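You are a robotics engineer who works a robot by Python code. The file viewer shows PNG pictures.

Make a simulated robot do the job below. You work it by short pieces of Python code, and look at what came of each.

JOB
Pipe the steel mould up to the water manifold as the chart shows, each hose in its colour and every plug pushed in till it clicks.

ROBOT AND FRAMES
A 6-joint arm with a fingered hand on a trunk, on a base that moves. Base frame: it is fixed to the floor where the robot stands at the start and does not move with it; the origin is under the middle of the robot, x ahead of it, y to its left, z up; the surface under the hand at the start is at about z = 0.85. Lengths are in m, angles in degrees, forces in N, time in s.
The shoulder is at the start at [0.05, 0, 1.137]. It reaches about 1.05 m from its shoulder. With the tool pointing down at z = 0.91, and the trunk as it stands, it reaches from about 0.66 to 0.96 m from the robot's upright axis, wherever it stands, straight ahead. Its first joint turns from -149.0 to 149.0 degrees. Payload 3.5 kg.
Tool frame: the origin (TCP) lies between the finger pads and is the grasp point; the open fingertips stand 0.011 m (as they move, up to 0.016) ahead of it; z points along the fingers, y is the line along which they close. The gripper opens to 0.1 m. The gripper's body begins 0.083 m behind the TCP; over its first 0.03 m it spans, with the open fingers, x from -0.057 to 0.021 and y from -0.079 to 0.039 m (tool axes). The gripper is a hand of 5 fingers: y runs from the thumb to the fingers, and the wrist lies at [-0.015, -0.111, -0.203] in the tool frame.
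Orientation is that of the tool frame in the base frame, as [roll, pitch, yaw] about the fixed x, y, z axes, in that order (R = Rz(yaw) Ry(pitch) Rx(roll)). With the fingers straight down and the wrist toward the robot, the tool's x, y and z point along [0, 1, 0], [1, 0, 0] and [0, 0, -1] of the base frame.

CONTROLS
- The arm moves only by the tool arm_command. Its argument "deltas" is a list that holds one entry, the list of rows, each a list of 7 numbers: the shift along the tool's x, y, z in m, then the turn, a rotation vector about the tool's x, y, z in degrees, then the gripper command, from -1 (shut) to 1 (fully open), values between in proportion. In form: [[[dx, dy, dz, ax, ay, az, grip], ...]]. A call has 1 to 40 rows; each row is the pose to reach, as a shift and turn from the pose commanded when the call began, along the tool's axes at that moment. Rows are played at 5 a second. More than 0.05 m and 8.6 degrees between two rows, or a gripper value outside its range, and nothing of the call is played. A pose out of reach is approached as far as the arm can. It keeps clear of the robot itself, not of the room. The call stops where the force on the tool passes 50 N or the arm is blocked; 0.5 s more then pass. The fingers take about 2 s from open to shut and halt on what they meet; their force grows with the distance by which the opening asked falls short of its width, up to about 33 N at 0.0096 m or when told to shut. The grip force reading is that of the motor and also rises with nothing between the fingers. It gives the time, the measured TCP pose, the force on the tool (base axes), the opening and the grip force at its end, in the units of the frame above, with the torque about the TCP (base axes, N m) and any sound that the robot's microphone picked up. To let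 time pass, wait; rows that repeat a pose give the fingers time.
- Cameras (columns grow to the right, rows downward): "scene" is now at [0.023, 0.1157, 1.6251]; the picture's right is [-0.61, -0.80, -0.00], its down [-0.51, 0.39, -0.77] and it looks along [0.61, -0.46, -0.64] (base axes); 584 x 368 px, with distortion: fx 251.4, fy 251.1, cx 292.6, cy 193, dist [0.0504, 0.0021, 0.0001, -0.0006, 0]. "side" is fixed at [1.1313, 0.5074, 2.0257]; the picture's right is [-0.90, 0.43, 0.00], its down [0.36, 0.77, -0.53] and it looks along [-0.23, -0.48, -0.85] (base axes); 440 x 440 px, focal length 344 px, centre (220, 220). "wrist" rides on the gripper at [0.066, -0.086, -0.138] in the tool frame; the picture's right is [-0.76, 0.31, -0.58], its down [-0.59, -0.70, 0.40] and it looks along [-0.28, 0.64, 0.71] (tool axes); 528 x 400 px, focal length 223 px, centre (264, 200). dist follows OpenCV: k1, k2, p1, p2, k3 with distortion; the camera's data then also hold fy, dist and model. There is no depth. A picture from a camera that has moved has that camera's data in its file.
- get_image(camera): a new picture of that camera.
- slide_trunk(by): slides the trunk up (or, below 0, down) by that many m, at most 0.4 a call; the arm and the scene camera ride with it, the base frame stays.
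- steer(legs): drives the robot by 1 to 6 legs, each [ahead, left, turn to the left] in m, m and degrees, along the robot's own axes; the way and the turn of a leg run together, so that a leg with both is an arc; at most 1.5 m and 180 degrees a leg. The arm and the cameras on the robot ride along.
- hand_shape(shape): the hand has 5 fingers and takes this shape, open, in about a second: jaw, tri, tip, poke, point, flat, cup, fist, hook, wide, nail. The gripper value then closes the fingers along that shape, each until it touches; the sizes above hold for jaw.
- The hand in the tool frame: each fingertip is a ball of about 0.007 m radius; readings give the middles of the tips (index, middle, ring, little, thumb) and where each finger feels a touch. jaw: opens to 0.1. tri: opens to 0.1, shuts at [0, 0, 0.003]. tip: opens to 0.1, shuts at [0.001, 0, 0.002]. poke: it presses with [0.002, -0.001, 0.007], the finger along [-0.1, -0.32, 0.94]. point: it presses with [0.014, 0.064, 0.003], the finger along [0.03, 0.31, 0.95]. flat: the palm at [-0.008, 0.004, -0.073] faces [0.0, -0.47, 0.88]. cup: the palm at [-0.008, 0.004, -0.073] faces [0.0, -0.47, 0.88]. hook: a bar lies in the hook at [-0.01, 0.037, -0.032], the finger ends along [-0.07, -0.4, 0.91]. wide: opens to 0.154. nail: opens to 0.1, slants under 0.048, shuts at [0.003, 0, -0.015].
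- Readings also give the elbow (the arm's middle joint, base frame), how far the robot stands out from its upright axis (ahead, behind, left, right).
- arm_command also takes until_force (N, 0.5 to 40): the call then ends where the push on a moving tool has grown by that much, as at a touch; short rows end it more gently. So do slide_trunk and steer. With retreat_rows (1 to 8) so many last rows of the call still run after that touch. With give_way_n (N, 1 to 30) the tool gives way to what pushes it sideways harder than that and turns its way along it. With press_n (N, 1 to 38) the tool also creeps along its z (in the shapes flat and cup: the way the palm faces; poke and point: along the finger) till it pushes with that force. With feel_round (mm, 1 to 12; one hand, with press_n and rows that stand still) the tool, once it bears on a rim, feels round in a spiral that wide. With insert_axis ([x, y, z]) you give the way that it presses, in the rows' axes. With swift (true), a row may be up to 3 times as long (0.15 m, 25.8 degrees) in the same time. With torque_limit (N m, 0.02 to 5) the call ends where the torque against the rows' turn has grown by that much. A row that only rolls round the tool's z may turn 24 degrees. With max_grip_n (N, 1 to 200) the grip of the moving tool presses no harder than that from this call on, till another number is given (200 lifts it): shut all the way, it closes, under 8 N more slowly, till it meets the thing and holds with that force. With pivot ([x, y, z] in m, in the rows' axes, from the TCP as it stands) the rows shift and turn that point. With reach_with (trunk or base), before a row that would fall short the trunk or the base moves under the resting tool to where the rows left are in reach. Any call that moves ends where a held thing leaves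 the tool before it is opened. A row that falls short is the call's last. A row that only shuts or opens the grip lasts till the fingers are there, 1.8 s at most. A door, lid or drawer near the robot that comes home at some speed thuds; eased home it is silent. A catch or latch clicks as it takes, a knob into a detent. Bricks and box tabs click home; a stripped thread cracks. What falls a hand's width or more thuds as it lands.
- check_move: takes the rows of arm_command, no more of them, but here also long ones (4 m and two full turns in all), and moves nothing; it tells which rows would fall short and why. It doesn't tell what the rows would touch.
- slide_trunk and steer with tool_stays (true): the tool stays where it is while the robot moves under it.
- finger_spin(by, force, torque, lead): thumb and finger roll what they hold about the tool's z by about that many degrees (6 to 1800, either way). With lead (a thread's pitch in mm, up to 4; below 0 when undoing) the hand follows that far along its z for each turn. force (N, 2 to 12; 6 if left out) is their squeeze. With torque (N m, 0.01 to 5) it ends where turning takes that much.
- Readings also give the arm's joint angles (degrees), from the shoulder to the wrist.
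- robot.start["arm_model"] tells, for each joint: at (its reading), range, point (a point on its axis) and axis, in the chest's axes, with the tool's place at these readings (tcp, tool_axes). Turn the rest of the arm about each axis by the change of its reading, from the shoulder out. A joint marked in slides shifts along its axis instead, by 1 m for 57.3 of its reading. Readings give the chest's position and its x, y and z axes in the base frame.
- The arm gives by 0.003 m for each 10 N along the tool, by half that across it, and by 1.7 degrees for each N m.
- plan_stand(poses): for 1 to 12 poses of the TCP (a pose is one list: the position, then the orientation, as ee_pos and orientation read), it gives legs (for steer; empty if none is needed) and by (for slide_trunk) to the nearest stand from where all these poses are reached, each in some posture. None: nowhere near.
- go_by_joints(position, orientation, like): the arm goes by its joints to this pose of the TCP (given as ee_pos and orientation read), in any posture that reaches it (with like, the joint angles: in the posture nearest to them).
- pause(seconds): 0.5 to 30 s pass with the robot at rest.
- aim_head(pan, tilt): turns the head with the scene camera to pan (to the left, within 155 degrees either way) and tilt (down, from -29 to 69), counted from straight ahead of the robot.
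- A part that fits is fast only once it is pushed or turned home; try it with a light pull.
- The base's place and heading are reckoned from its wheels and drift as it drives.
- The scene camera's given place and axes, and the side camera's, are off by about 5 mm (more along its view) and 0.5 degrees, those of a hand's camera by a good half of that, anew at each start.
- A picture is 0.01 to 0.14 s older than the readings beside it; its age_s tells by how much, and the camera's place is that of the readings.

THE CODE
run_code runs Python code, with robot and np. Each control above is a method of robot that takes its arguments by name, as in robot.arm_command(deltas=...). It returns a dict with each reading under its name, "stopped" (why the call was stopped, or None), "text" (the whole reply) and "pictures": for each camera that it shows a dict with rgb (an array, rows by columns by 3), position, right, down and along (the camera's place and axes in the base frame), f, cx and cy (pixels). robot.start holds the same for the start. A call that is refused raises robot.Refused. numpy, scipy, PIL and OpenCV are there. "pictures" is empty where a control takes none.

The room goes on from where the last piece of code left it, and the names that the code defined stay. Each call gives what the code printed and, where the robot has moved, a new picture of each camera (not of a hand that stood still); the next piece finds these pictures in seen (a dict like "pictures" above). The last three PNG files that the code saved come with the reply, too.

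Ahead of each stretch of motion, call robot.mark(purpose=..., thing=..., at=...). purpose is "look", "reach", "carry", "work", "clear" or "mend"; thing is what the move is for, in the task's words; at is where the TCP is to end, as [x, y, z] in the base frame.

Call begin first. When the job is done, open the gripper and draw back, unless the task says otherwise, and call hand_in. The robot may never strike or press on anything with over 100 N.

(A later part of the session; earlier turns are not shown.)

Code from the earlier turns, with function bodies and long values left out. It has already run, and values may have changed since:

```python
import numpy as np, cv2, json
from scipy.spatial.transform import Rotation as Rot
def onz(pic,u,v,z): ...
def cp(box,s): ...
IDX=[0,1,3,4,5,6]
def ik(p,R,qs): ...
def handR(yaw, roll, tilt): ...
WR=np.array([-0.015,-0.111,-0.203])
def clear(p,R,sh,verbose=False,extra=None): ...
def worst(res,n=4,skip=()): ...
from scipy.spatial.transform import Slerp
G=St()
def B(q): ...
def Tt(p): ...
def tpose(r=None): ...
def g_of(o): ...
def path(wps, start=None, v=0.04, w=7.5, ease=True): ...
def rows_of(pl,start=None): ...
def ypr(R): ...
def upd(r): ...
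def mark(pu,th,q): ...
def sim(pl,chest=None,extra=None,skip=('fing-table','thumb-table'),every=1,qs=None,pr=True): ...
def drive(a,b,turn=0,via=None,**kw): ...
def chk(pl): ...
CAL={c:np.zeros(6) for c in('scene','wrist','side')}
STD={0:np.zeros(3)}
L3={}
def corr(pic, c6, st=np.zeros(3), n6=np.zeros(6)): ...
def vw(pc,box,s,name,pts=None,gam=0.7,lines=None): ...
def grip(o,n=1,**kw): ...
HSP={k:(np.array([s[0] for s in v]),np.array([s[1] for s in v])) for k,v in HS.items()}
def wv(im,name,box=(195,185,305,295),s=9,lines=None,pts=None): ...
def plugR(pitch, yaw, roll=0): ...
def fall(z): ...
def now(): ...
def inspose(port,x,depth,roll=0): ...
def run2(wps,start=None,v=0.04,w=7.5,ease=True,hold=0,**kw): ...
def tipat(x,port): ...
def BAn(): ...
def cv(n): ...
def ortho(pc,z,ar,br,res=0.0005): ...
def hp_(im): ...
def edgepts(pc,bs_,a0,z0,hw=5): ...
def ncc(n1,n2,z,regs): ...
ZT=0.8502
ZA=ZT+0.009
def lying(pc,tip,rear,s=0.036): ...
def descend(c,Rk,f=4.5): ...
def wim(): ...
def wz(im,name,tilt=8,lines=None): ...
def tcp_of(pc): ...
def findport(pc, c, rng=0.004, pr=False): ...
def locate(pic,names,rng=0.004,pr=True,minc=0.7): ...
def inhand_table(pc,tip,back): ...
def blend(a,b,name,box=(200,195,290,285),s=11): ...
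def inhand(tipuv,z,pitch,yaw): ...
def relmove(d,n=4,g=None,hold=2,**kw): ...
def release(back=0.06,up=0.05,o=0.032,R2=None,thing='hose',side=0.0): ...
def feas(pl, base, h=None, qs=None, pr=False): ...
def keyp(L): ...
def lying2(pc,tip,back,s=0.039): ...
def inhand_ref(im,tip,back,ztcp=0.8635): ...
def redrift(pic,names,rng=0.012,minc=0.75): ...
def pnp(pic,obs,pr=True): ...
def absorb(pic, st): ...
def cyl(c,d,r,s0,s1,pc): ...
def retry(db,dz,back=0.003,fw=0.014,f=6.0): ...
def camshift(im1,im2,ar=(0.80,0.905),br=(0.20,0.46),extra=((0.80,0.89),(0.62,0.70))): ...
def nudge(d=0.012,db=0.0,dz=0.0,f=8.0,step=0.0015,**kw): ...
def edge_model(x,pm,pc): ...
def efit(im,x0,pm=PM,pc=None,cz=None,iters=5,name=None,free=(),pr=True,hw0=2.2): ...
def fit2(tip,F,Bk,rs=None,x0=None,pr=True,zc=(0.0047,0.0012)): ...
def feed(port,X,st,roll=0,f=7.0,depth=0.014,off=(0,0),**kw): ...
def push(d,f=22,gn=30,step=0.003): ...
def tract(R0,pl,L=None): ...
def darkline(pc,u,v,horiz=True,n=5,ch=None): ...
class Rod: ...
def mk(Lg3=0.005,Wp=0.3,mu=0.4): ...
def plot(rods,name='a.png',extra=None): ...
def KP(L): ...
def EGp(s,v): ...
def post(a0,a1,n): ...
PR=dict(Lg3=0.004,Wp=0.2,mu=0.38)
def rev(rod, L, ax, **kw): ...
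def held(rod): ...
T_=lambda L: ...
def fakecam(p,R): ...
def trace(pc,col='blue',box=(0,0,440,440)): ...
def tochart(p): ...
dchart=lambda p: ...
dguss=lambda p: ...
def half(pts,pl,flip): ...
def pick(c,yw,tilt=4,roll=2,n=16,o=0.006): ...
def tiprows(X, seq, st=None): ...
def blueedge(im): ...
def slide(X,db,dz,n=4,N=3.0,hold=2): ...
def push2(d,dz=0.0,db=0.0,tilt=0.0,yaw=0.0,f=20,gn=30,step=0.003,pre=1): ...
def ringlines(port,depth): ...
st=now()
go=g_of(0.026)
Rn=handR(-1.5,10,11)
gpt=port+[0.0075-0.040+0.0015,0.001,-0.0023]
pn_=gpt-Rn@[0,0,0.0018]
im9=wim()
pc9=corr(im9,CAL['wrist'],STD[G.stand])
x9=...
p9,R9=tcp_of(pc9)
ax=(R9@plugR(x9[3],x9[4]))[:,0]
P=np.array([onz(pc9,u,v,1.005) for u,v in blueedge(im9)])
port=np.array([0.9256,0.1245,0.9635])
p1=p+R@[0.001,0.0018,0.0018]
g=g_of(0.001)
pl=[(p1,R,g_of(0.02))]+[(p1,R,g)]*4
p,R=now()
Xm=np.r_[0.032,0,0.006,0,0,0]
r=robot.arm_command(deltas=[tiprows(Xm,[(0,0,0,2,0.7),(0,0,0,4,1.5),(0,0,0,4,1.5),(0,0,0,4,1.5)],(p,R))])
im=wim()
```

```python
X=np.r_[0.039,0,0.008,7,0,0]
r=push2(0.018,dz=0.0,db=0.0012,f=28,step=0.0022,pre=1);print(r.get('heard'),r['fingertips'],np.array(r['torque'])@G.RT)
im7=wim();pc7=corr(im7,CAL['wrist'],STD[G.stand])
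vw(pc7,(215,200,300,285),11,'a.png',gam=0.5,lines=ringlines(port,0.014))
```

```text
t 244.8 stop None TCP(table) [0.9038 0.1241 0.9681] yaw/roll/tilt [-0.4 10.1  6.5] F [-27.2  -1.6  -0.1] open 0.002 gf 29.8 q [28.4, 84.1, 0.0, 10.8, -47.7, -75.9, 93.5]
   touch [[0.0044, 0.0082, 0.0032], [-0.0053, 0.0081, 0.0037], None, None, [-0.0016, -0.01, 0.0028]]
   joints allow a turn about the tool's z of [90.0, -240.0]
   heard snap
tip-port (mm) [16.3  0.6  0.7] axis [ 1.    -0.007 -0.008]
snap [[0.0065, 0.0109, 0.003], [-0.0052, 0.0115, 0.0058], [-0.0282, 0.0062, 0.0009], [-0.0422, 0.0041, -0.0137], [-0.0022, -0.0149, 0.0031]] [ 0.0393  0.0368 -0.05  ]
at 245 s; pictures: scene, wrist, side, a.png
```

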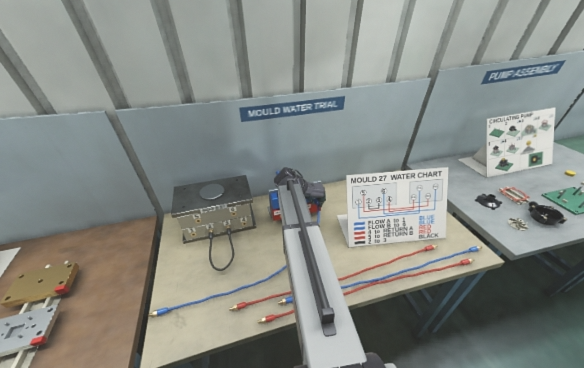

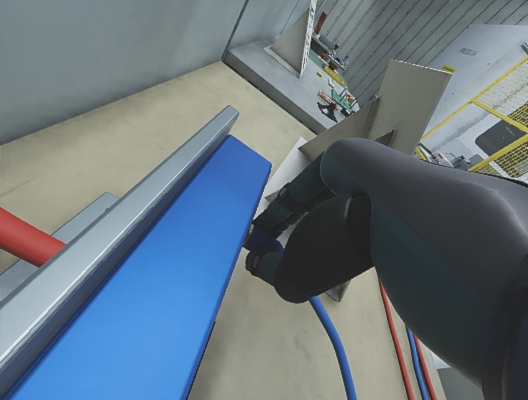

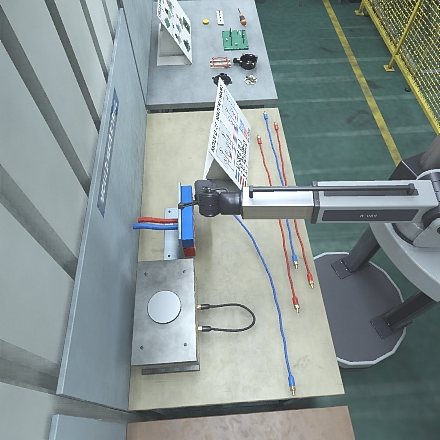

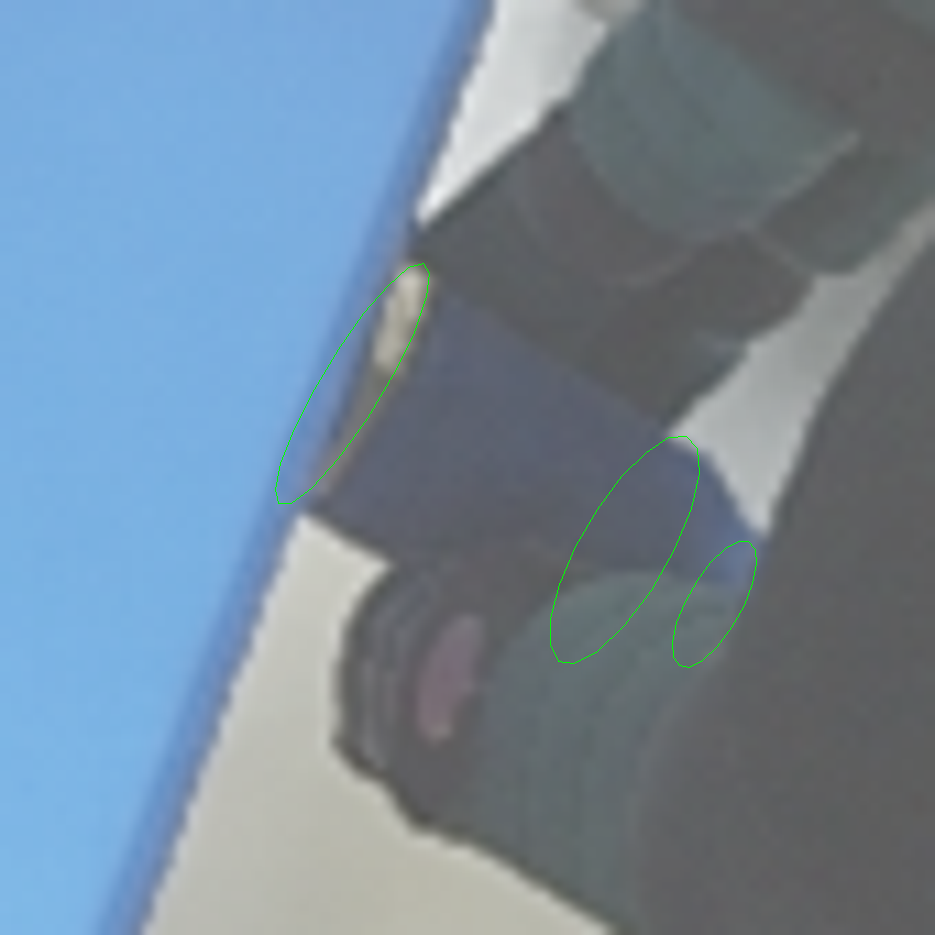

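```python
r=relmove([-0.0115,0,0],n=3,hold=2);print(np.array(r['mean force'])@G.RT,r.get('heard'))
im7=wim();pc7=corr(im7,CAL['wrist'],STD[G.stand]);vw(pc7,(215,200,300,285),11,'a.png',gam=0.5,lines=ringlines(port,0.014))
def capsule(pts,r):
    pts=[np.array(x,float) for x in pts]
    def f(p):
        o=[]
        for a,b in zip(pts[:-1],pts[1:]):
            t=np.clip((p-a)@(b-a)/((b-a)@(b-a)),0,1);o.append(np.linalg.norm(p-a-t[:,None]*(b-a),axis=1))
        return np.min(o,0)-r
    return f
def plugobs(k,side=0):
    c=L3[k];pl_=capsule([c,c-[0.036,0,0]],0.0098);h=capsule([c-[0.04,0,0],c+[-0.09,0.006*side,-0.008],c+[-0.14,0.025*side,-0.03]],0.004)
    return lambda p:np.minimum(pl_(p),h(p))
print({k:(v[0].round(3).tolist(),v[1].round(3).tolist()) for k,v in HSP.items() if k in('thumb',)})
sh_=np.array([0.211,0.337,1.21]);X0=np.array([0.038,0,0.0075,6,0,0])
for k,ex,rolls in(('p4',{'P6':plugobs('p6',-1),'P3':plugobs('p3')},(-35,-45,-55)),('RB',{'FBp':plugobs('FB',1)},(5,15,25)),('RA',{'FAp':plugobs('FA',1)},(15,25,35)),('p1',{'P5':plugobs('p5',-1),'P2':plugobs('p2')},(15,25,35)),('p4',{'P3':plugobs('p3')},(0,-10,-20))):
    for ro in rolls:
        p_,R_=inspose(L3[k],X0,0.016,ro);print(k,ro,worst(clear(p_,R_,sh_,extra=ex)[0],4,('fing-table','thumb-table')))
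```

```text
t 245.9 stop None TCP(table) [0.9006 0.1253 0.9675] yaw/roll/tilt [ 0.1 10.2  6.9] F [-3.  -0.8  1.9] open 0.0018 gf 30.4 q [28.5, 84.2, 0.0, 10.3, -47.7, -75.0, 93.5]
   mean force [-3.06, -0.73, 1.5]
   touch [[0.0052, 0.0081, 0.0032], [-0.0035, 0.0087, 0.0042], None, None, [-0.001, -0.01, 0.0028]]
   joints allow a turn about the tool's z of [90.0, -240.0]
[-2.5873 -1.7896  1.5   ] None
{'thumb': ([[0.0, -0.02, 0.003], [0.001, -0.025, -0.005], [0.002, -0.03, -0.014], [0.002, -0.035, -0.022], [0.003, -0.04, -0.03], [0.003, -0.04, -0.03], [0.004, -0.044, -0.046], [0.005, -0.048, -0.062], [0.005, -0.051, -0.079], [0.006, -0.055, -0.095]], [0.009, 0.009, 0.009, 0.009, 0.009, 0.016, 0.016, 0.016, 0.016, 0.016])}
p4 -35 [('thumb-P6', 0.0028), ('thumb-mould', 0.0067), ('fing-mould', 0.0072), ('palm-mould', 0.0145)]
p4 -45 [('thumb-mould', 0.0067), ('fing-mould', 0.0072), ('thumb-P6', 0.0102), ('palm-mould', 0.015)]
p4 -55 [('thumb-mould', 0.0067), ('fing-mould', 0.0072), ('thumb-P6', 0.0182), ('palm-mould', 0.024)]
RB 5 [('thumb-manif', 0.0055), ('fing-manif', 0.0061), ('fing-FBp', 0.0066), ('palm-manif', 0.0069)]
RB 15 [('cam-manif', -0.005), ('thumb-manif', 0.0055), ('fing-manif', 0.0061), ('palm-manif', 0.0069)]
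RB 25 [('cam-manif', -0.0039), ('thumb-manif', 0.0055), ('fing-manif', 0.0061), ('palm-manif', 0.0069)]
RA 15 [('cam-mould', -0.0129), ('fing-FAp', 0.0045), ('fing-manif', 0.0061), ('thumb-manif', 0.0069)]
RA 25 [('cam-mould', -0.0378), ('fing-manif', 0.0061), ('palm-manif', 0.0069), ('thumb-manif', 0.0081)]
RA 35 [('cam-mould', -0.0468), ('fing-manif', 0.0061), ('palm-manif', 0.0069), ('thumb-manif', 0.0088)]
p1 15 [('fing-P5', 0.0002), ('fing-mould', 0.0074), ('palm-mould', 0.0083), ('thumb-mould', 0.0087)]
p1 25 [('fing-P5', 0.0053), ('fing-mould', 0.0074), ('palm-mould', 0.0083), ('thumb-mould', 0.01)]
p1 35 [('fing-mould', 0.0074), ('palm-mould', 0.0083), ('fing-P5', 0.0084), ('thumb-mould', 0.0108)]
p4 0 [('thumb-mould', 0.0067), ('fing-mould', 0.0072), ('palm-mould', 0.0081), ('cam-mould', 0.0084)]
p4 -10 [('thumb-mould', 0.0067), ('fing-mould', 0.0072), ('palm-mould', 0.0081), ('cam-mould', 0.0212)]
p4 -20 [('thumb-mould', 0.0067), ('fing-mould', 0.0072), ('palm-mould', 0.0095), ('wrist-mould', 0.0242)]
at 246 s; pictures: scene, wrist, side, a.png
```

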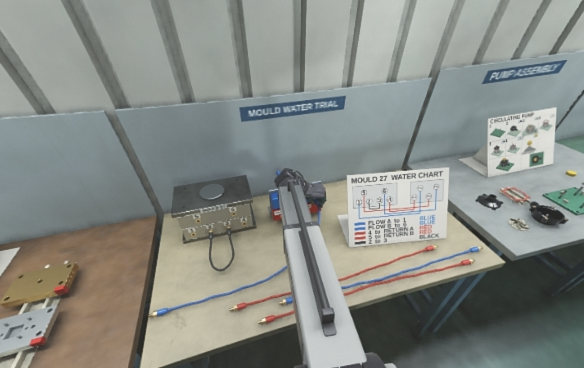

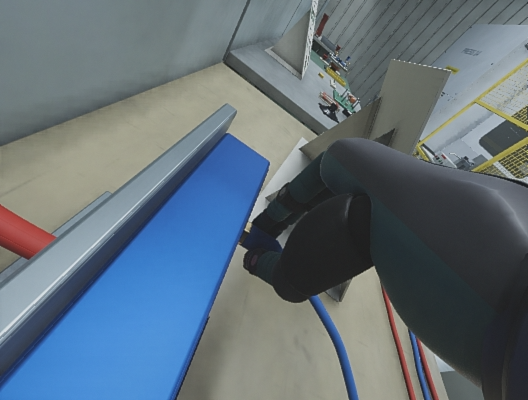

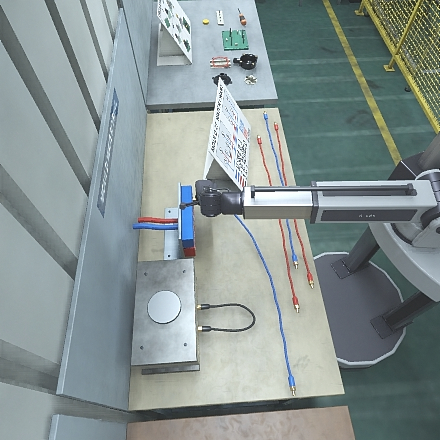

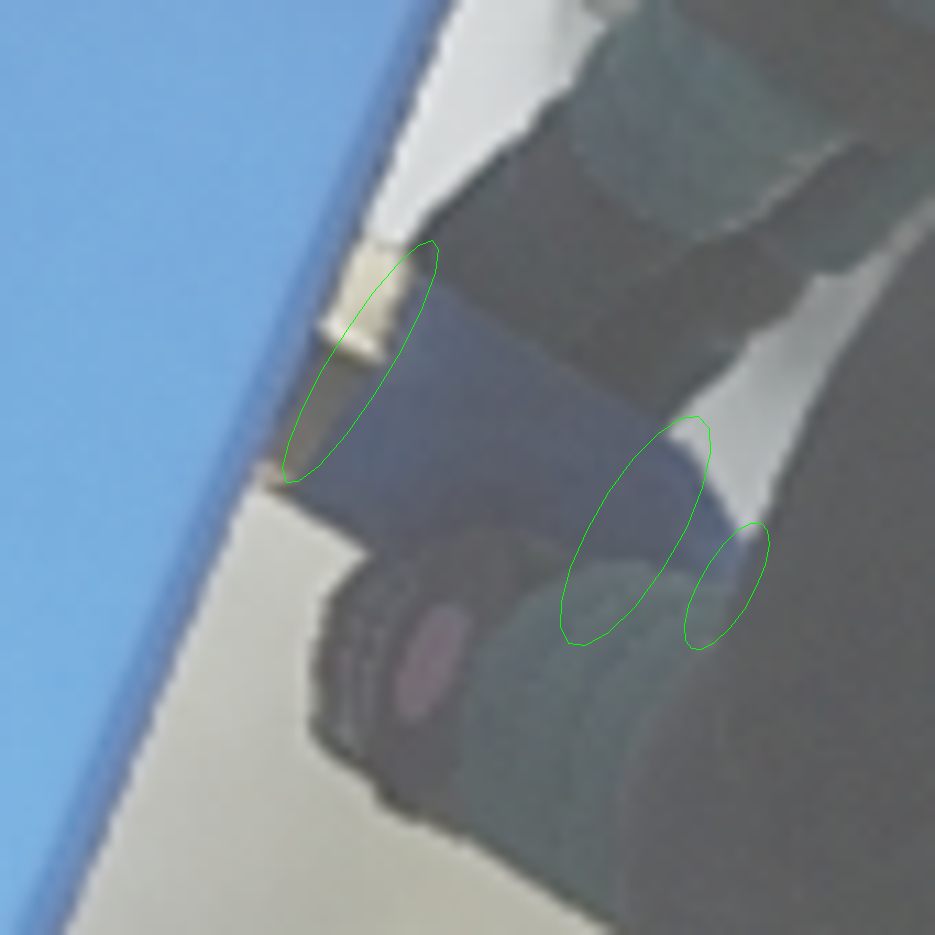

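```python
import inspect
print(G.grip, G.r['force'], tpose())
p,R=tpose();mark('work','blue hose plug at FLOW B (pull check)',p+[-0.004,0,0])
r=relmove([-0.004,0,0],n=3,hold=3)
print(np.array(r['mean force'])@G.RT if 'mean force' in r else None)
tipat(X,port)
```

```text
-0.98 [-3.1, 0.4, 1.9] (array([0.9006, 0.1253, 0.9675]), array([[ 0.9927,  0.0021,  0.1207],
       [ 0.0234, -0.9841, -0.176 ],
       [ 0.1184,  0.1775, -0.977 ]]))
t 247.2 stop None TCP(table) [0.9001 0.126  0.9676] yaw/roll/tilt [ 0.1 10.1  7.2] F [ 7.9 -1.2 -0.2] open 0.0018 gf 29.5 q [28.5, 84.2, 0.0, 10.1, -47.6, -74.8, 93.6]
   mean force [6.77, -3.46, 0.19]
   touch [[0.006, 0.0089, 0.0038], [-0.0042, 0.008, 0.0045], None, None, [-0.0001, -0.0099, 0.0026]]
   joints allow a turn about the tool's z of [90.0, -240.0]
[ 7.5638 -0.7707  0.19  ]
tip-port (mm) [12.9  0.7  0. ] axis [1.    0.004 0.004]
at 247 s; pictures: scene, wrist, side
```

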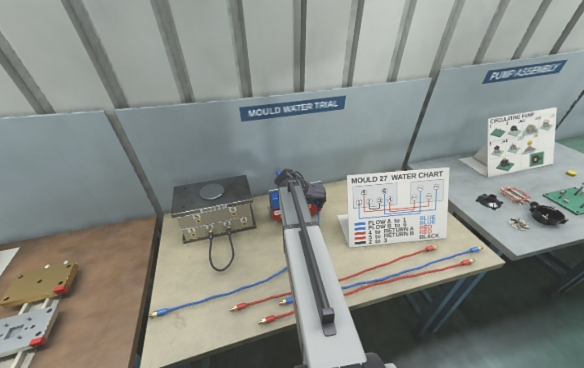

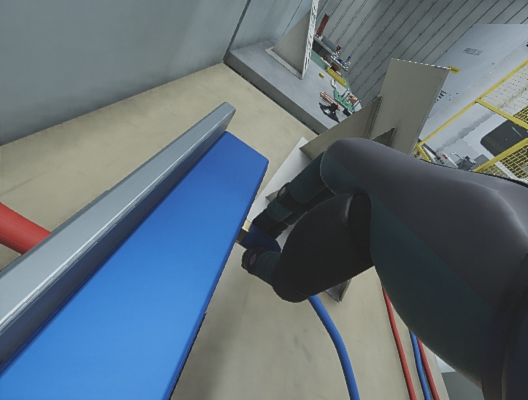

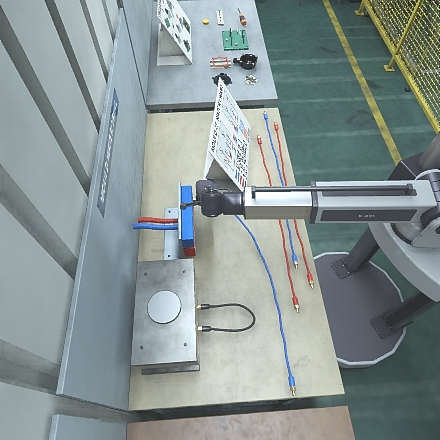

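```python
def release(back=0.06,up=0.05,o=0.032,R2=None,thing='hose',side=0.0,fw=0.001,go=True):
    p,R=tpose();g=g_of(o);tg=p+[-back,side,up]
    pl=[(p+[fw,0,0],R,g)]*3+path([(p+[-0.012,0,0.012],R,g),(tg,R if R2 is None else R2,g)],start=(p,R),v=0.025)
    pl=[(a,b,g) for a,b,_ in pl];sim(pl,pr=False)
    if not go: return pl
    mark('clear',thing,tg);r=robot.arm_command(deltas=[rows_of(pl,(p,R))]);G.grip=g;return upd(r)
pl=release(back=0.09,up=0.10,side=0.05,R2=handR(15,6,6),fw=0.002,go=False);chk(pl)
print(IDX)
```

```text
worst [('fing-manif', 0.0065), ('thumb-manif', 0.0067), ('palm-manif', 0.0247), ('fing-chart', 0.051), ('wrist-manif', 0.064)]
every row is in reach
[0, 1, 3, 4, 5, 6]
at 247 s; pictures: scene, wrist, side
```

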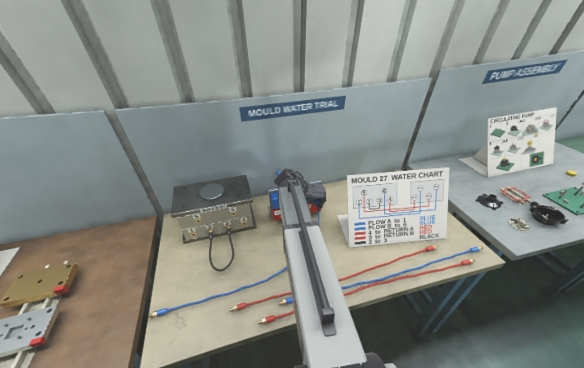

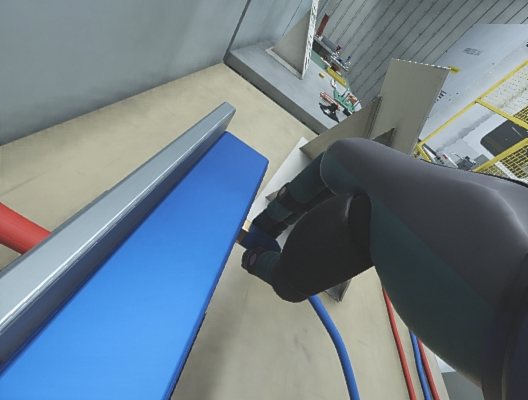

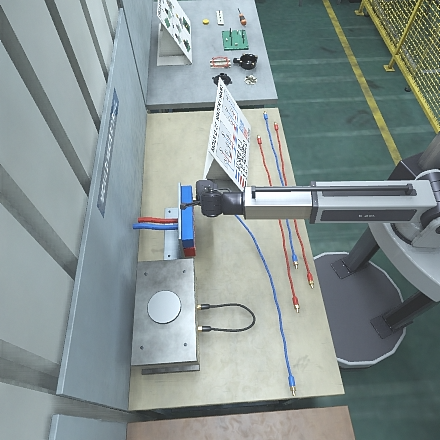

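```python
import time
t0=time.time()
def seqL(c,port,roll=0):
    return keyp([([c[0],c[1],0.90],(90,2,4)),([c[0],c[1],0.863],(90,2,4)),([0.68,c[1]+0.02,0.92],(60,2,8)),([0.78,port[1]+0.01,0.92],(25,roll,10)),(port+[-0.09,0,0.002],(0,roll,14)),(port+[-0.024,0,0.002],(0,roll,7))])
pl=seqL((0.582,0.508),L3['p4'],-5)
res=[]
for a in (0.05,0.10,0.14,0.18):
  for b in (-0.1,0.0,0.1,0.2,0.8,0.9,1.0,1.1):
    for z in (1.0,1.1,1.21):
        m,wc=feas(pl,(a,b,z))
        if m['slide']>-1: print(a,b,z,m,wc)
print(time.time()-t0)
```

```text
0.05 0.8 1.0 {'slide': -0.447, 'bend': 34.374, 'j5': 134.176, 'j7': 97.484, 'j1': 82.924, 'clr': 0.009} thumb-mould
0.05 0.8 1.1 {'slide': -0.055, 'bend': 39.42, 'j5': 131.541, 'j7': 93.828, 'j1': 82.937, 'clr': 0.009} thumb-mould
0.05 0.8 1.21 {'slide': -0.435, 'bend': 47.26, 'j5': -226.083, 'j7': -270.643, 'j1': 82.951, 'clr': 0.009} thumb-mould
0.1 0.1 1.1 {'slide': -0.921, 'bend': 13.962, 'j5': 126.919, 'j7': 45.08, 'j1': 119.502, 'clr': 0.009} thumb-mould
0.1 0.8 1.0 {'slide': -0.656, 'bend': 29.673, 'j5': 132.583, 'j7': 99.207, 'j1': 78.722, 'clr': 0.009} thumb-mould
0.1 0.8 1.1 {'slide': -0.878, 'bend': 33.716, 'j5': 129.931, 'j7': 95.388, 'j1': 78.737, 'clr': 0.009} thumb-mould
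0.1 0.8 1.21 {'slide': -0.104, 'bend': 48.28, 'j5': -225.879, 'j7': -269.34, 'j1': 78.752, 'clr': 0.009} thumb-mould
0.1 0.9 1.0 {'slide': -0.17, 'bend': 20.747, 'j5': 129.945, 'j7': 105.831, 'j1': 71.511, 'clr': 0.009} thumb-mould
0.1 0.9 1.1 {'slide': 0.224, 'bend': 44.03, 'j5': -222.525, 'j7': -257.421, 'j1': 71.523, 'clr': 0.009} thumb-mould
0.1 0.9 1.21 {'slide': -0.159, 'bend': 51.117, 'j5': -224.015, 'j7': -261.497, 'j1': 71.537, 'clr': 0.009} thumb-mould
0.14 0.1 1.21 {'slide': -0.722, 'bend': 20.002, 'j5': 124.325, 'j7': 38.795, 'j1': 115.71, 'clr': 0.009} thumb-mould
0.14 0.9 1.0 {'slide': 1.822, 'bend': 16.112, 'j5': 128.927, 'j7': 107.59, 'j1': 67.928, 'clr': 0.009} thumb-mould
0.14 0.9 1.1 {'slide': 2.233, 'bend': 41.956, 'j5': -222.069, 'j7': -255.734, 'j1': 67.941, 'clr': 0.009} thumb-mould
0.14 0.9 1.21 {'slide': 1.833, 'bend': 51.444, 'j5': -223.663, 'j7': -259.843, 'j1': 67.955, 'clr': 0.009} thumb-mould
0.14 1.0 1.1 {'slide': -0.845, 'bend': 38.925, 'j5': -219.908, 'j7': -249.87, 'j1': 62.916, 'clr': 0.009} thumb-mould
0.18 0.0 1.0 {'slide': -0.837, 'bend': 3.447, 'j5': 125.264, 'j7': 41.002, 'j1': 105.373, 'clr': 0.009} thumb-mould
0.18 0.0 1.1 {'slide': -0.449, 'bend': 9.478, 'j5': 124.973, 'j7': 36.739, 'j1': 105.379, 'clr': 0.009} thumb-mould
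0.18 0.0 1.21 {'slide': -0.826, 'bend': 16.18, 'j5': 123.803, 'j7': 32.304, 'j1': 105.386, 'clr': 0.009} thumb-mould
0.18 0.9 1.0 {'slide': 1.34, 'bend': 11.106, 'j5': 127.939, 'j7': 109.155, 'j1': 64.04, 'clr': 0.009} thumb-mould
0.18 0.9 1.1 {'slide': 0.848, 'bend': 39.656, 'j5': -221.549, 'j7': -254.262, 'j1': 64.053, 'clr': 0.009} thumb-mould
0.18 0.9 1.21 {'slide': 1.358, 'bend': 99.0, 'j5': -43.269, 'j7': -78.413, 'j1': 64.08, 'clr': 0.009} thumb-mould
0.18 1.0 1.0 {'slide': 0.601, 'bend': 29.16, 'j5': -218.249, 'j7': -245.248, 'j1': 59.443, 'clr': 0.009} thumb-mould
0.18 1.0 1.1 {'slide': 1.002, 'bend': 36.828, 'j5': -219.249, 'j7': -248.199, 'j1': 59.454, 'clr': 0.009} thumb-mould
0.18 1.0 1.21 {'slide': 0.612, 'bend': 99.0, 'j5': -40.884, 'j7': -71.813, 'j1': 59.477, 'clr': 0.009} thumb-mould
15.72415828704834
at 247 s; pictures: none, as the robot has not moved
```

```python
r=release(back=0.09,up=0.10,side=0.05,R2=handR(15,6,6),fw=0.002,thing='blue hose at FLOW B')
```

```text
worst [('fing-manif', 0.0065), ('thumb-manif', 0.0067), ('palm-manif', 0.0247), ('fing-chart', 0.051), ('wrist-manif', 0.064)]
t 249.8 stop None TCP(table) [0.8069 0.1752 1.0659] yaw/roll/tilt [15.1  6.   5.7] F [-0.4  0.1  1. ] open 0.0334 gf 0.1 q [27.6, 94.6, 0.0, 3.1, -38.9, -74.7, 74.0]
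   joints allow a turn about the tool's z of [70.0, -190.0]
at 250 s; pictures: scene, wrist, side
```

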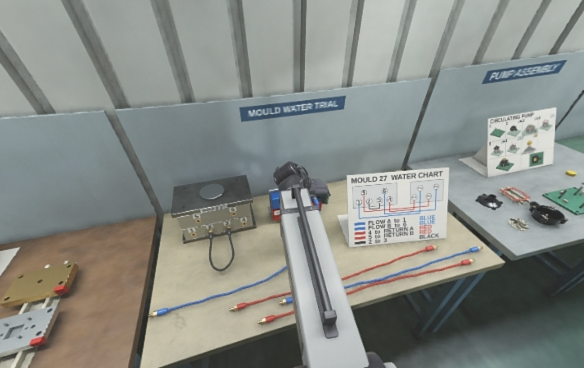

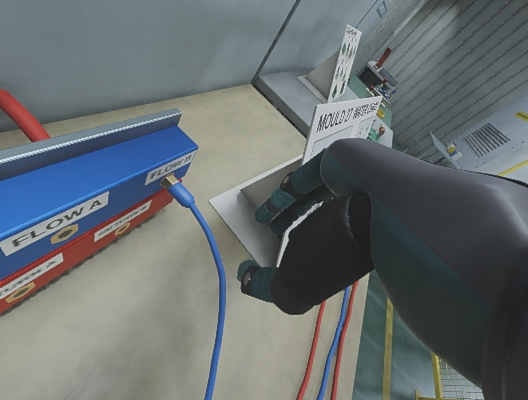

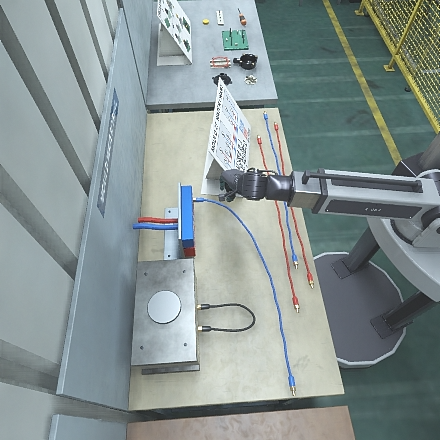

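```python
print(CAL.keys())
sd=corr(seen['side'],CAL['side'],np.zeros(3)) if 'side' in CAL else None
sc=corr(seen['scene'],CAL['scene'],STD[G.stand]) if 'scene' in CAL else None
pts={k:L3[k] for k in L3}
pts.update(r1L=[0.582,0.546,ZA],r1R=[0.611,-0.301,ZA],b2L=[0.557,0.384,ZA],b2R=[0.558,-0.463,ZA],r2L=[0.514,0.463,ZA],r2R=[0.518,-0.385,ZA],fl=[0.716,0.045,ZT])
c=vw(sd,(130,70,360,410),4,'a.png',pts)
print(STD, ZA)
```

```text
dict_keys(['scene', 'wrist', 'side'])
{0: array([0., 0., 0.]), 1: array([ 0.004 , -0.0037, -0.0001]), 2: array([ 0.0036, -0.0016,  0.0004]), 3: array([0.0026, 0.0033, 0.0012]), 4: array([0.002 , 0.004 , 0.0007]), 5: array([0.0018, 0.0046, 0.0009])} 0.8592
at 250 s; pictures: a.png
```

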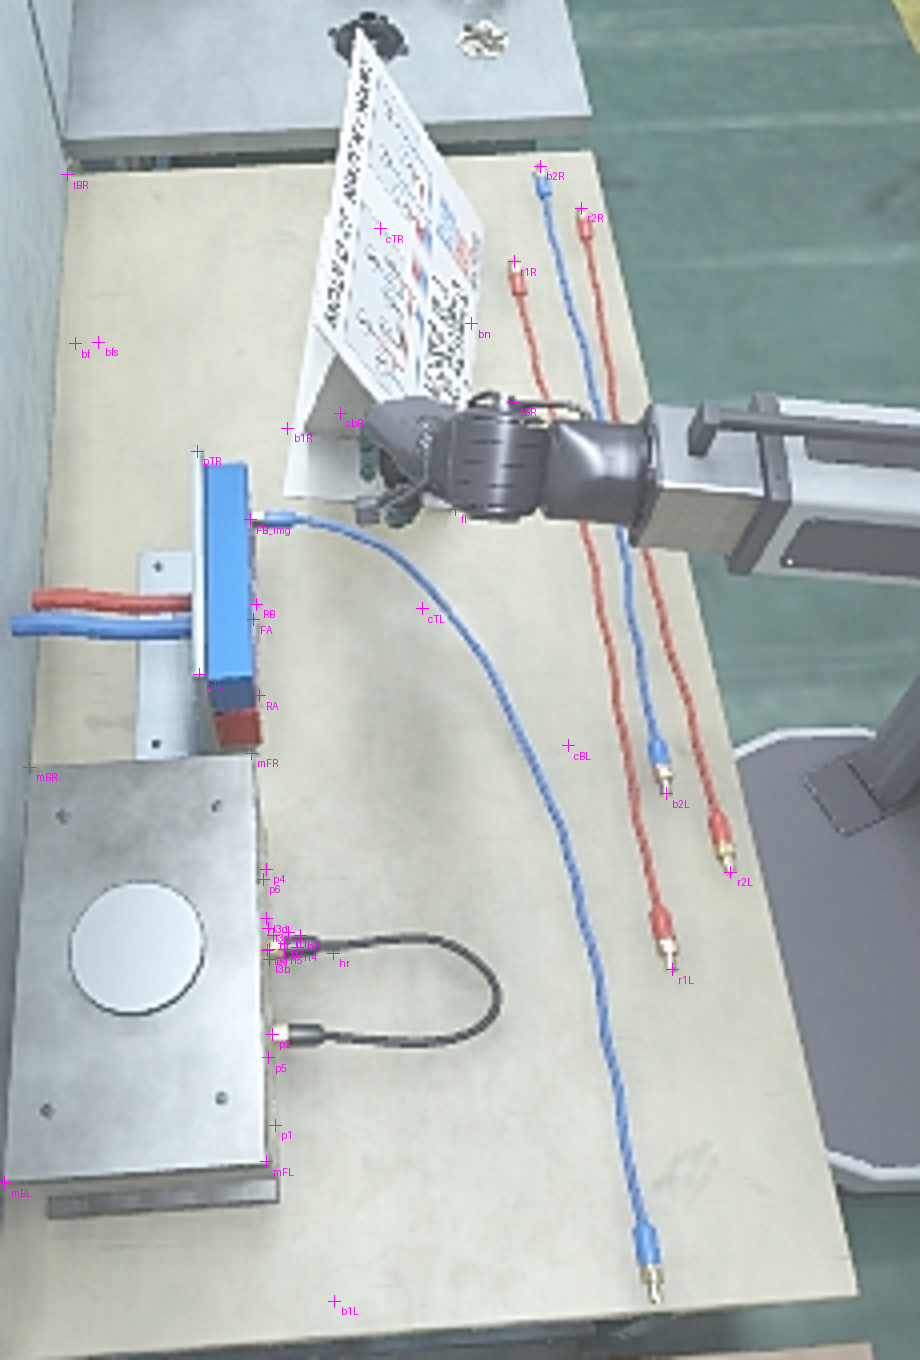

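```python
print(onz(sd,*c(654,1302),ZA),onz(sd,*c(455,510),ZT),onz(sd,*c(285,494),ZT),onz(sd,*c(484,232),ZT))
def hosepts(L,Rr,n=6):
    L=np.array([*L,ZA]);Rr=np.array([*Rr,ZA]);d=(Rr-L)/np.linalg.norm(Rr-L);return [L+d*0.057+(Rr-L-d*0.057)*t for t in np.linspace(0,1,n)]
def carryL(L,port,roll,mids=None):
    c=(L[0],L[1]-0.038);port=np.array(port)
    mids=mids or [([0.66,0.5*(c[1]+port[1])+0.04,0.5*(0.9+port[2])+0.01],(60,2,8)),([0.77,port[1]+0.02,port[2]+0.02],(25,roll,10))]
    K=keyp([([c[0],c[1],0.863],(90,2,4)),([c[0]+0.005,c[1]+0.005,0.89],(88,2,6))]+mids+[(port+[-0.09,0,0.002],(0,roll,14)),(port+[-0.024,0,0.002],(0,roll,7))])
    return K
t0=time.time()
RD={}
for nm,L,Rr,pt,ro in(('r1',(0.582,0.546),(0.611,-0.301),'p4',-5),('b2',(0.557,0.384),(0.558,-0.463),'p1',0),('r2',(0.514,0.463),(0.518,-0.385),'p5',0)):
    K=carryL(L,L3[pt],ro);rod=Rod(hosepts(L,Rr),**PR);rod.follow([K[0]]*2,pitch=4,sub=1);rod.follow(K,pitch=4,sub=5);RD[nm]=rod;print(nm,rod.tail(),time.time()-t0)
plot(list(RD.values()))
```

```text
[0.6435 0.7968 0.8592] [0.7166 0.046  0.8502] [0.8938 0.0132 0.8502] [ 0.639  -0.3623  0.8502]
r1 (array([ 0.601, -0.217,  0.858]), np.float64(-91.0)) 0.44605207443237305
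b2 (array([ 0.564, -0.001,  0.858]), np.float64(-97.0)) 0.8761980533599854
r2 (array([ 0.53 , -0.009,  0.858]), np.float64(-102.0)) 1.476426362991333
at 250 s; pictures: a.png
```

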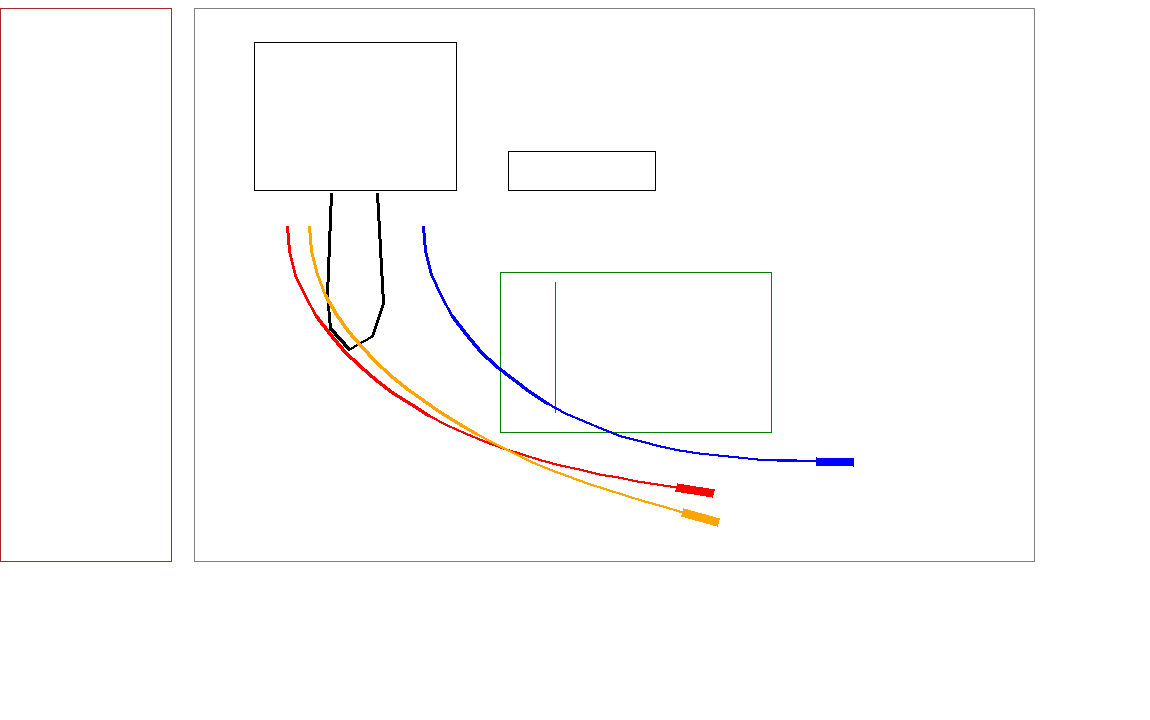

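```python
def seed(p,R,base):
    w=p+R@WR;az=np.degrees(np.arctan2(w[1]-base[1],w[0]-base[0]));y=ypr(R)[0];return [az+27,90,0,8,-40,-75,75-(y-az-15)]
print(G.r['joint angles'],tpose()[0]+tpose()[1]@WR)
def feas2(K,base,pr=False):
    # follows from the present hand pose moved along with the base, so the posture stays
    p0,R0=tpose();b0=Tt(G.r['chest position']);p0=p0+np.array(base)-b0
    Rc=np.array(G.r['chest axes']).T;c=B(base);q=np.array(G.r['joint angles'],float)
    sl=Slerp([0,1],Rot.from_matrix([R0,K[0][1]]))
    for t in (0.25,0.5,0.75):
        q,e=ik(Rc.T@(B(p0*(1-t)+K[0][0]*t)-c),Rc.T@G.RT@sl(t).as_matrix(),q)
    return feas(K,base,qs=q,pr=pr)
print(Tt(G.r['chest position']))
for ro in(-5,-20):
  K1=carryL((0.582,0.546),L3['p4'],ro,mids=[([0.69,0.52,0.93],(60,2,8)),([0.78,0.47,0.92],(25,ro,10))])
  K2=carryL((0.6435,0.797),L3['p6'],ro,mids=[([0.70,0.66,0.96],(60,2,8)),([0.78,0.52,0.99],(25,ro,10))])
  for a in (0.13,0.16,0.19):
    for b in (0.0,0.04,0.08,0.12):
      for z in (1.1,1.21):
        m,wc=feas2(K1,(a,b,z));m2,wc2=feas2(K2,(a,b,z))
        if m['slide']>-0.5: print(ro,a,b,z,m,wc,'|',m2['slide'],m2['bend'],m2['j7'])
```

```text
[27.6, 94.6, 0.0, 3.1, -38.9, -74.7, 74.0] [0.7388 0.2928 1.2538]
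[0.163  0.3355 1.2105]
-5 0.13 0.08 1.1 {'slide': -0.16, 'bend': 12.783, 'j5': 126.631, 'j7': 42.894, 'j1': 115.183, 'clr': 0.009} thumb-mould | -1.383 7.59 44.047
-5 0.13 0.08 1.21 {'slide': -0.441, 'bend': 19.444, 'j5': 124.769, 'j7': 38.252, 'j1': 115.176, 'clr': 0.009} thumb-mould | -1.224 14.107 39.43
-5 0.16 0.04 1.1 {'slide': 0.054, 'bend': 11.001, 'j5': 125.772, 'j7': 39.594, 'j1': 109.578, 'clr': 0.009} thumb-mould | -1.369 5.842 40.791
-5 0.16 0.04 1.21 {'slide': -0.327, 'bend': 17.728, 'j5': 124.281, 'j7': 35.025, 'j1': 109.571, 'clr': 0.009} thumb-mould | -1.21 12.407 36.235
-5 0.16 0.08 1.21 {'slide': -0.092, 'bend': 19.058, 'j5': 124.431, 'j7': 36.906, 'j1': 112.179, 'clr': 0.009} thumb-mould | 0.175 13.562 38.137
-5 0.19 0.0 1.1 {'slide': -0.008, 'bend': 9.258, 'j5': 125.136, 'j7': 36.273, 'j1': 104.376, 'clr': 0.009} thumb-mould | -1.527 4.152 37.507
-5 0.19 0.0 1.21 {'slide': -0.389, 'bend': 16.031, 'j5': 124.006, 'j7': 31.808, 'j1': 104.371, 'clr': 0.009} thumb-mould | -1.368 10.748 33.042
-5 0.19 0.04 1.1 {'slide': -0.087, 'bend': 10.346, 'j5': 125.421, 'j7': 38.254, 'j1': 106.5, 'clr': 0.009} thumb-mould | -0.039 5.053 39.507
-5 0.19 0.04 1.21 {'slide': 0.932, 'bend': 17.296, 'j5': 124.053, 'j7': 33.576, 'j1': 106.494, 'clr': 0.009} thumb-mould | 0.125 11.826 34.837
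-20 0.13 0.04 1.1 {'slide': 0.448, 'bend': 19.303, 'j5': 126.147, 'j7': 40.221, 'j1': 112.466, 'clr': 0.009} thumb-mould | -0.931 14.057 40.067
-20 0.13 0.04 1.21 {'slide': 0.196, 'bend': 26.759, 'j5': 124.555, 'j7': 37.147, 'j1': 112.46, 'clr': 0.009} thumb-mould | -0.639 21.336 37.072
-20 0.13 0.08 1.1 {'slide': -0.16, 'bend': 20.02, 'j5': 126.631, 'j7': 42.697, 'j1': 115.183, 'clr': 0.009} thumb-mould | 0.3 14.613 42.473
-20 0.13 0.08 1.21 {'slide': 0.879, 'bend': 27.66, 'j5': 124.769, 'j7': 39.516, 'j1': 115.176, 'clr': 0.009} thumb-mould | 0.599 22.081 39.377
-20 0.16 0.0 1.1 {'slide': 0.612, 'bend': 18.226, 'j5': 125.434, 'j7': 36.55, 'j1': 107.308, 'clr': 0.009} thumb-mould | -0.869 13.003 36.49
-20 0.16 0.0 1.21 {'slide': 0.359, 'bend': 25.719, 'j5': 124.181, 'j7': 33.499, 'j1': 107.302, 'clr': 0.009} thumb-mould | -0.578 20.304 33.517
-20 0.16 0.04 1.1 {'slide': 0.766, 'bend': 18.901, 'j5': 125.772, 'j7': 38.909, 'j1': 109.578, 'clr': 0.009} thumb-mould | 0.477 13.505 38.785
-20 0.16 0.04 1.21 {'slide': 1.639, 'bend': 26.601, 'j5': 124.281, 'j7': 35.737, 'j1': 109.571, 'clr': 0.009} thumb-mould | 0.777 21.013 35.697
-20 0.16 0.08 1.21 {'slide': -0.092, 'bend': 27.531, 'j5': 124.431, 'j7': 38.139, 'j1': 112.179, 'clr': 0.009} thumb-mould | 2.055 21.769 38.032
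-20 0.19 0.0 1.1 {'slide': 1.943, 'bend': 17.796, 'j5': 125.136, 'j7': 35.114, 'j1': 104.376, 'clr': 0.009} thumb-mould | 0.476 12.434 35.09
-20 0.19 0.0 1.21 {'slide': 1.742, 'bend': 25.527, 'j5': 124.006, 'j7': 31.977, 'j1': 104.371, 'clr': 0.009} thumb-mould | 0.776 19.955 32.036
-20 0.19 0.04 1.1 {'slide': -0.087, 'bend': 18.475, 'j5': 125.421, 'j7': 37.504, 'j1': 106.5, 'clr': 0.009} thumb-mould | 1.862 12.924 37.414
-20 0.19 0.04 1.21 {'slide': 0.932, 'bend': 26.433, 'j5': 124.053, 'j7': 34.231, 'j1': 106.494, 'clr': 0.009} thumb-mould | 2.172 20.67 34.231
at 250 s; pictures: none, as the robot has not moved
```

```python
mark('reach','red hose (left plug)',[0.582,0.508,0.863])
r=drive(0.175,0.04,tool_stays=True)
G.stand=6;STD[6]=STD[5].copy()
im=wim();redrift(im,['FA','RA'],rng=0.012,minc=0.6)
print(tpose(),now())
```

```text
t 256.2 stop None TCP(table) [0.8002 0.1808 1.0647] yaw/roll/tilt [15.3  6.2  5.6] F [ 0.1 -0.4 -0.8] open 0.0334 gf 0.1 q [-3.5, 94.2, 0.0, 5.3, -43.5, -95.2, 97.5]
base(table) [0.1714 0.0391 0.    ] [0.1706, -0.0284, 0.3] chest [0.1687 0.0398 1.2099]
port [0.925 0.237 0.966] shift [-1.53  4.48] ncc 0.88
port [0.925 0.276 0.895] shift [-1.94  5.  ] ncc 0.98
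drift change [ 3.0493 -3.1392] -0.01040110785710913 [-0.1  0.2  0.  -0.2  0.3 -0.3 -0.   0.1]
(array([0.8032, 0.1777, 1.0647]), array([[ 0.9569,  0.2629,  0.1229],
       [ 0.2734, -0.9588, -0.0772],
       [ 0.0976,  0.1075, -0.9894]])) (array([0.8043, 0.1789, 1.0646]), array([[ 0.9576,  0.2612,  0.1217],
       [ 0.2714, -0.9595, -0.0752],
       [ 0.097 ,  0.1051, -0.9897]]))
at 256 s; pictures: scene, wrist, side
```

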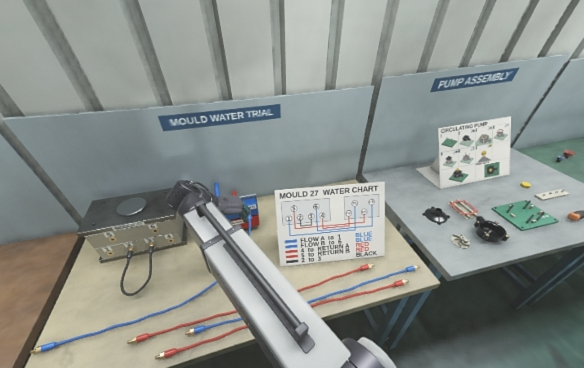

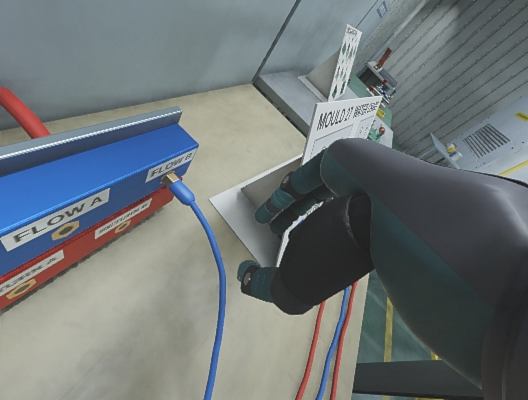

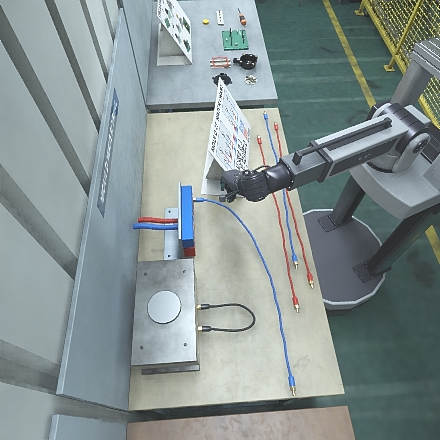

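```python
sd=corr(seen['side'],CAL['side'])
wps=[([0.73,0.36,1.02],handR(50,4,5),g_of(0.032)),([0.61,0.495,0.93],handR(86,2,4),g_of(0.032)),([0.585,0.508,0.887],handR(92,2,4),g_of(0.032))]
st=now();pl=path(wps,start=st);sim(pl,every=3);ok=chk(pl)
if ok:
    mark('reach','red hose (left plug)',[0.585,0.508,0.863]);r=run2(wps,start=st);im=wim();wv(im,'a.png',box=(170,170,310,310),s=7)
```

```text
0 [0.799 0.197 1.062] [ -5.  94.   5. -43. -94.  97.] 0.0 [('fing-manif', 0.1149), ('fing-chart', 0.1258)]
3 [0.762 0.299 1.041] [-15.  92.   4. -42. -87.  91.] 0.0 [('fing-manif', 0.1389), ('thumb-manif', 0.1665)]
6 [0.713 0.386 1.009] [-24.  89.   3. -40. -78.  85.] 0.0 [('fing-mould', 0.1679), ('fing-manif', 0.1767)]
9 [0.646 0.466 0.964] [-32.  84.   2. -38. -69.  79.] 0.0 [('palm-table', 0.1673), ('wrist-table', 0.2143)]
12 [0.591 0.506 0.899] [-37.  77.   1. -37. -57.  75.] 0.0 [('palm-table', 0.102), ('wrist-table', 0.1499)]
13 [0.585 0.508 0.887] [-38.  76.   1. -37. -55.  75.] 0.0 [('palm-table', 0.0904), ('wrist-table', 0.1382)]
worst [('palm-table', 0.0904), ('fing-manif', 0.1149), ('fing-chart', 0.1258), ('thumb-manif', 0.1298), ('wrist-table', 0.1382)]
every row is in reach
t 259.9 stop None TCP(table) [0.5849 0.5062 0.8878] yaw/roll/tilt [91.8  2.   4. ] F [ 0.4 -0.3  0.2] open 0.0334 gf 0.1 q [-37.7, 75.6, 0.0, 1.3, -37.2, -55.4, 74.8]
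   joints allow a turn about the tool's z of [120.0, -10.0]
at 260 s; pictures: scene, wrist, side, a.png
```

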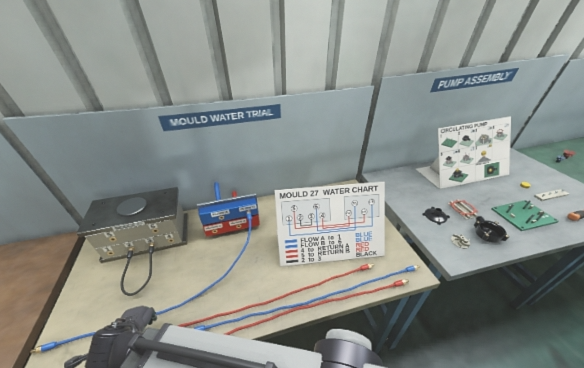

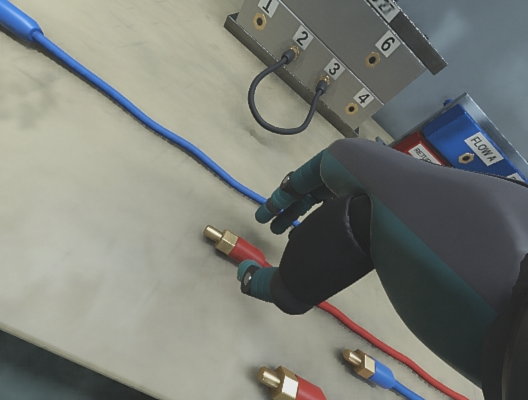

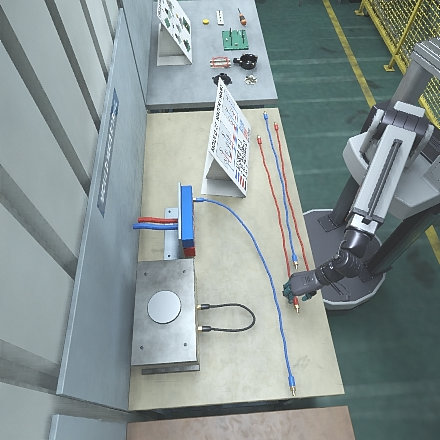

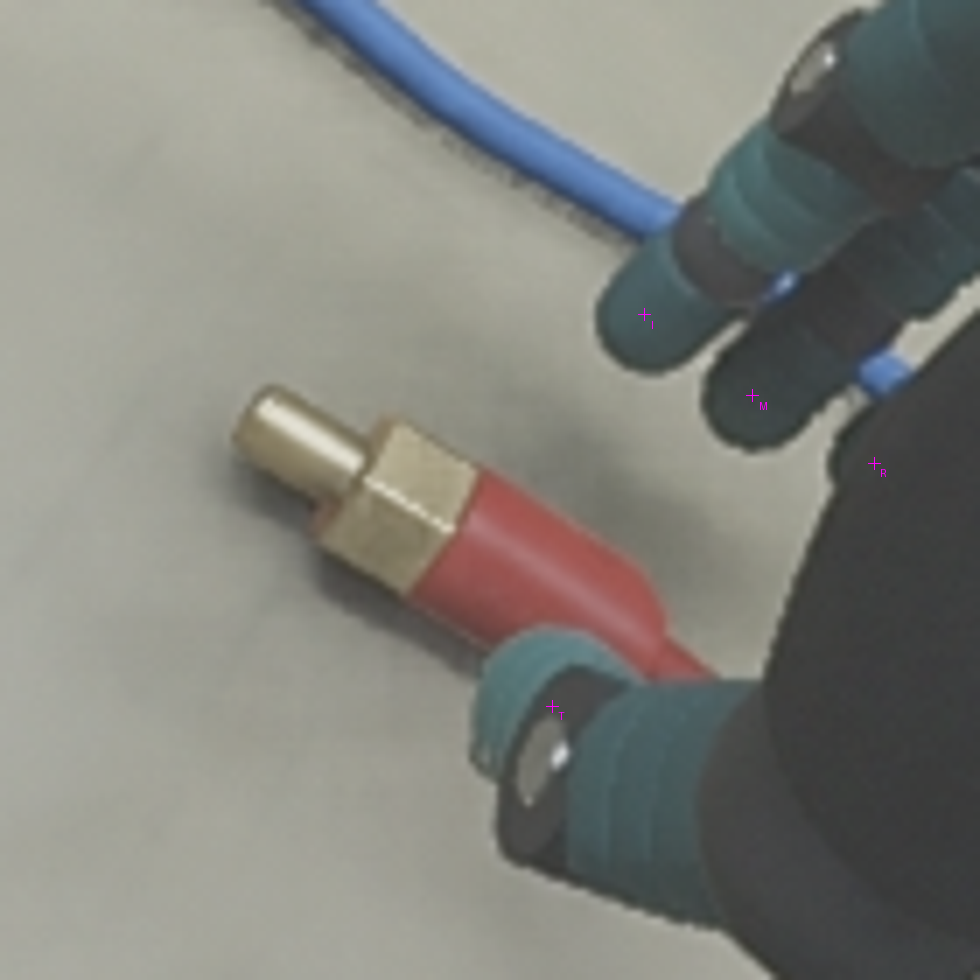

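```python
c7=cp((170,170),7);pc=corr(im,CAL['wrist'],STD[G.stand])
c,yw=lying2(pc,c7(251,410),c7(446,533),s=0.038)
print(onz(pc,*c7(655,645),ZA))
print(now())
for k in('p1','p4','p6','FA'): findport(pc,L3[k],0.006,True)
im_r1hover=im
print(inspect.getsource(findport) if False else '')
print({k:L3[k] for k in('p2','p3')})
vw(pc,(235,0,400,130),6,'a.png',{k:L3[k] for k in('p1','p2','p3','p4','p6')})
```

```text
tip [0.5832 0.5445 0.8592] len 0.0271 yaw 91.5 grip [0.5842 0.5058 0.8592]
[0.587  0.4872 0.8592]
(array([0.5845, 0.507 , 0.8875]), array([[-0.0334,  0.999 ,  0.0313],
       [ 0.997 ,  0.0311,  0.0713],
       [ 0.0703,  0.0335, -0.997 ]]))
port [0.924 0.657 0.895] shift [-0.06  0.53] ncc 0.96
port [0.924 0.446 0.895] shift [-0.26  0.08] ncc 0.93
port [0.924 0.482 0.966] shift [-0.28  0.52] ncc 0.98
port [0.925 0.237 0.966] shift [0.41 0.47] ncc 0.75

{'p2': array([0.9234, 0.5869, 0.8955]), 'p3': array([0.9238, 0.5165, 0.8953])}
at 260 s; pictures: a.png
```

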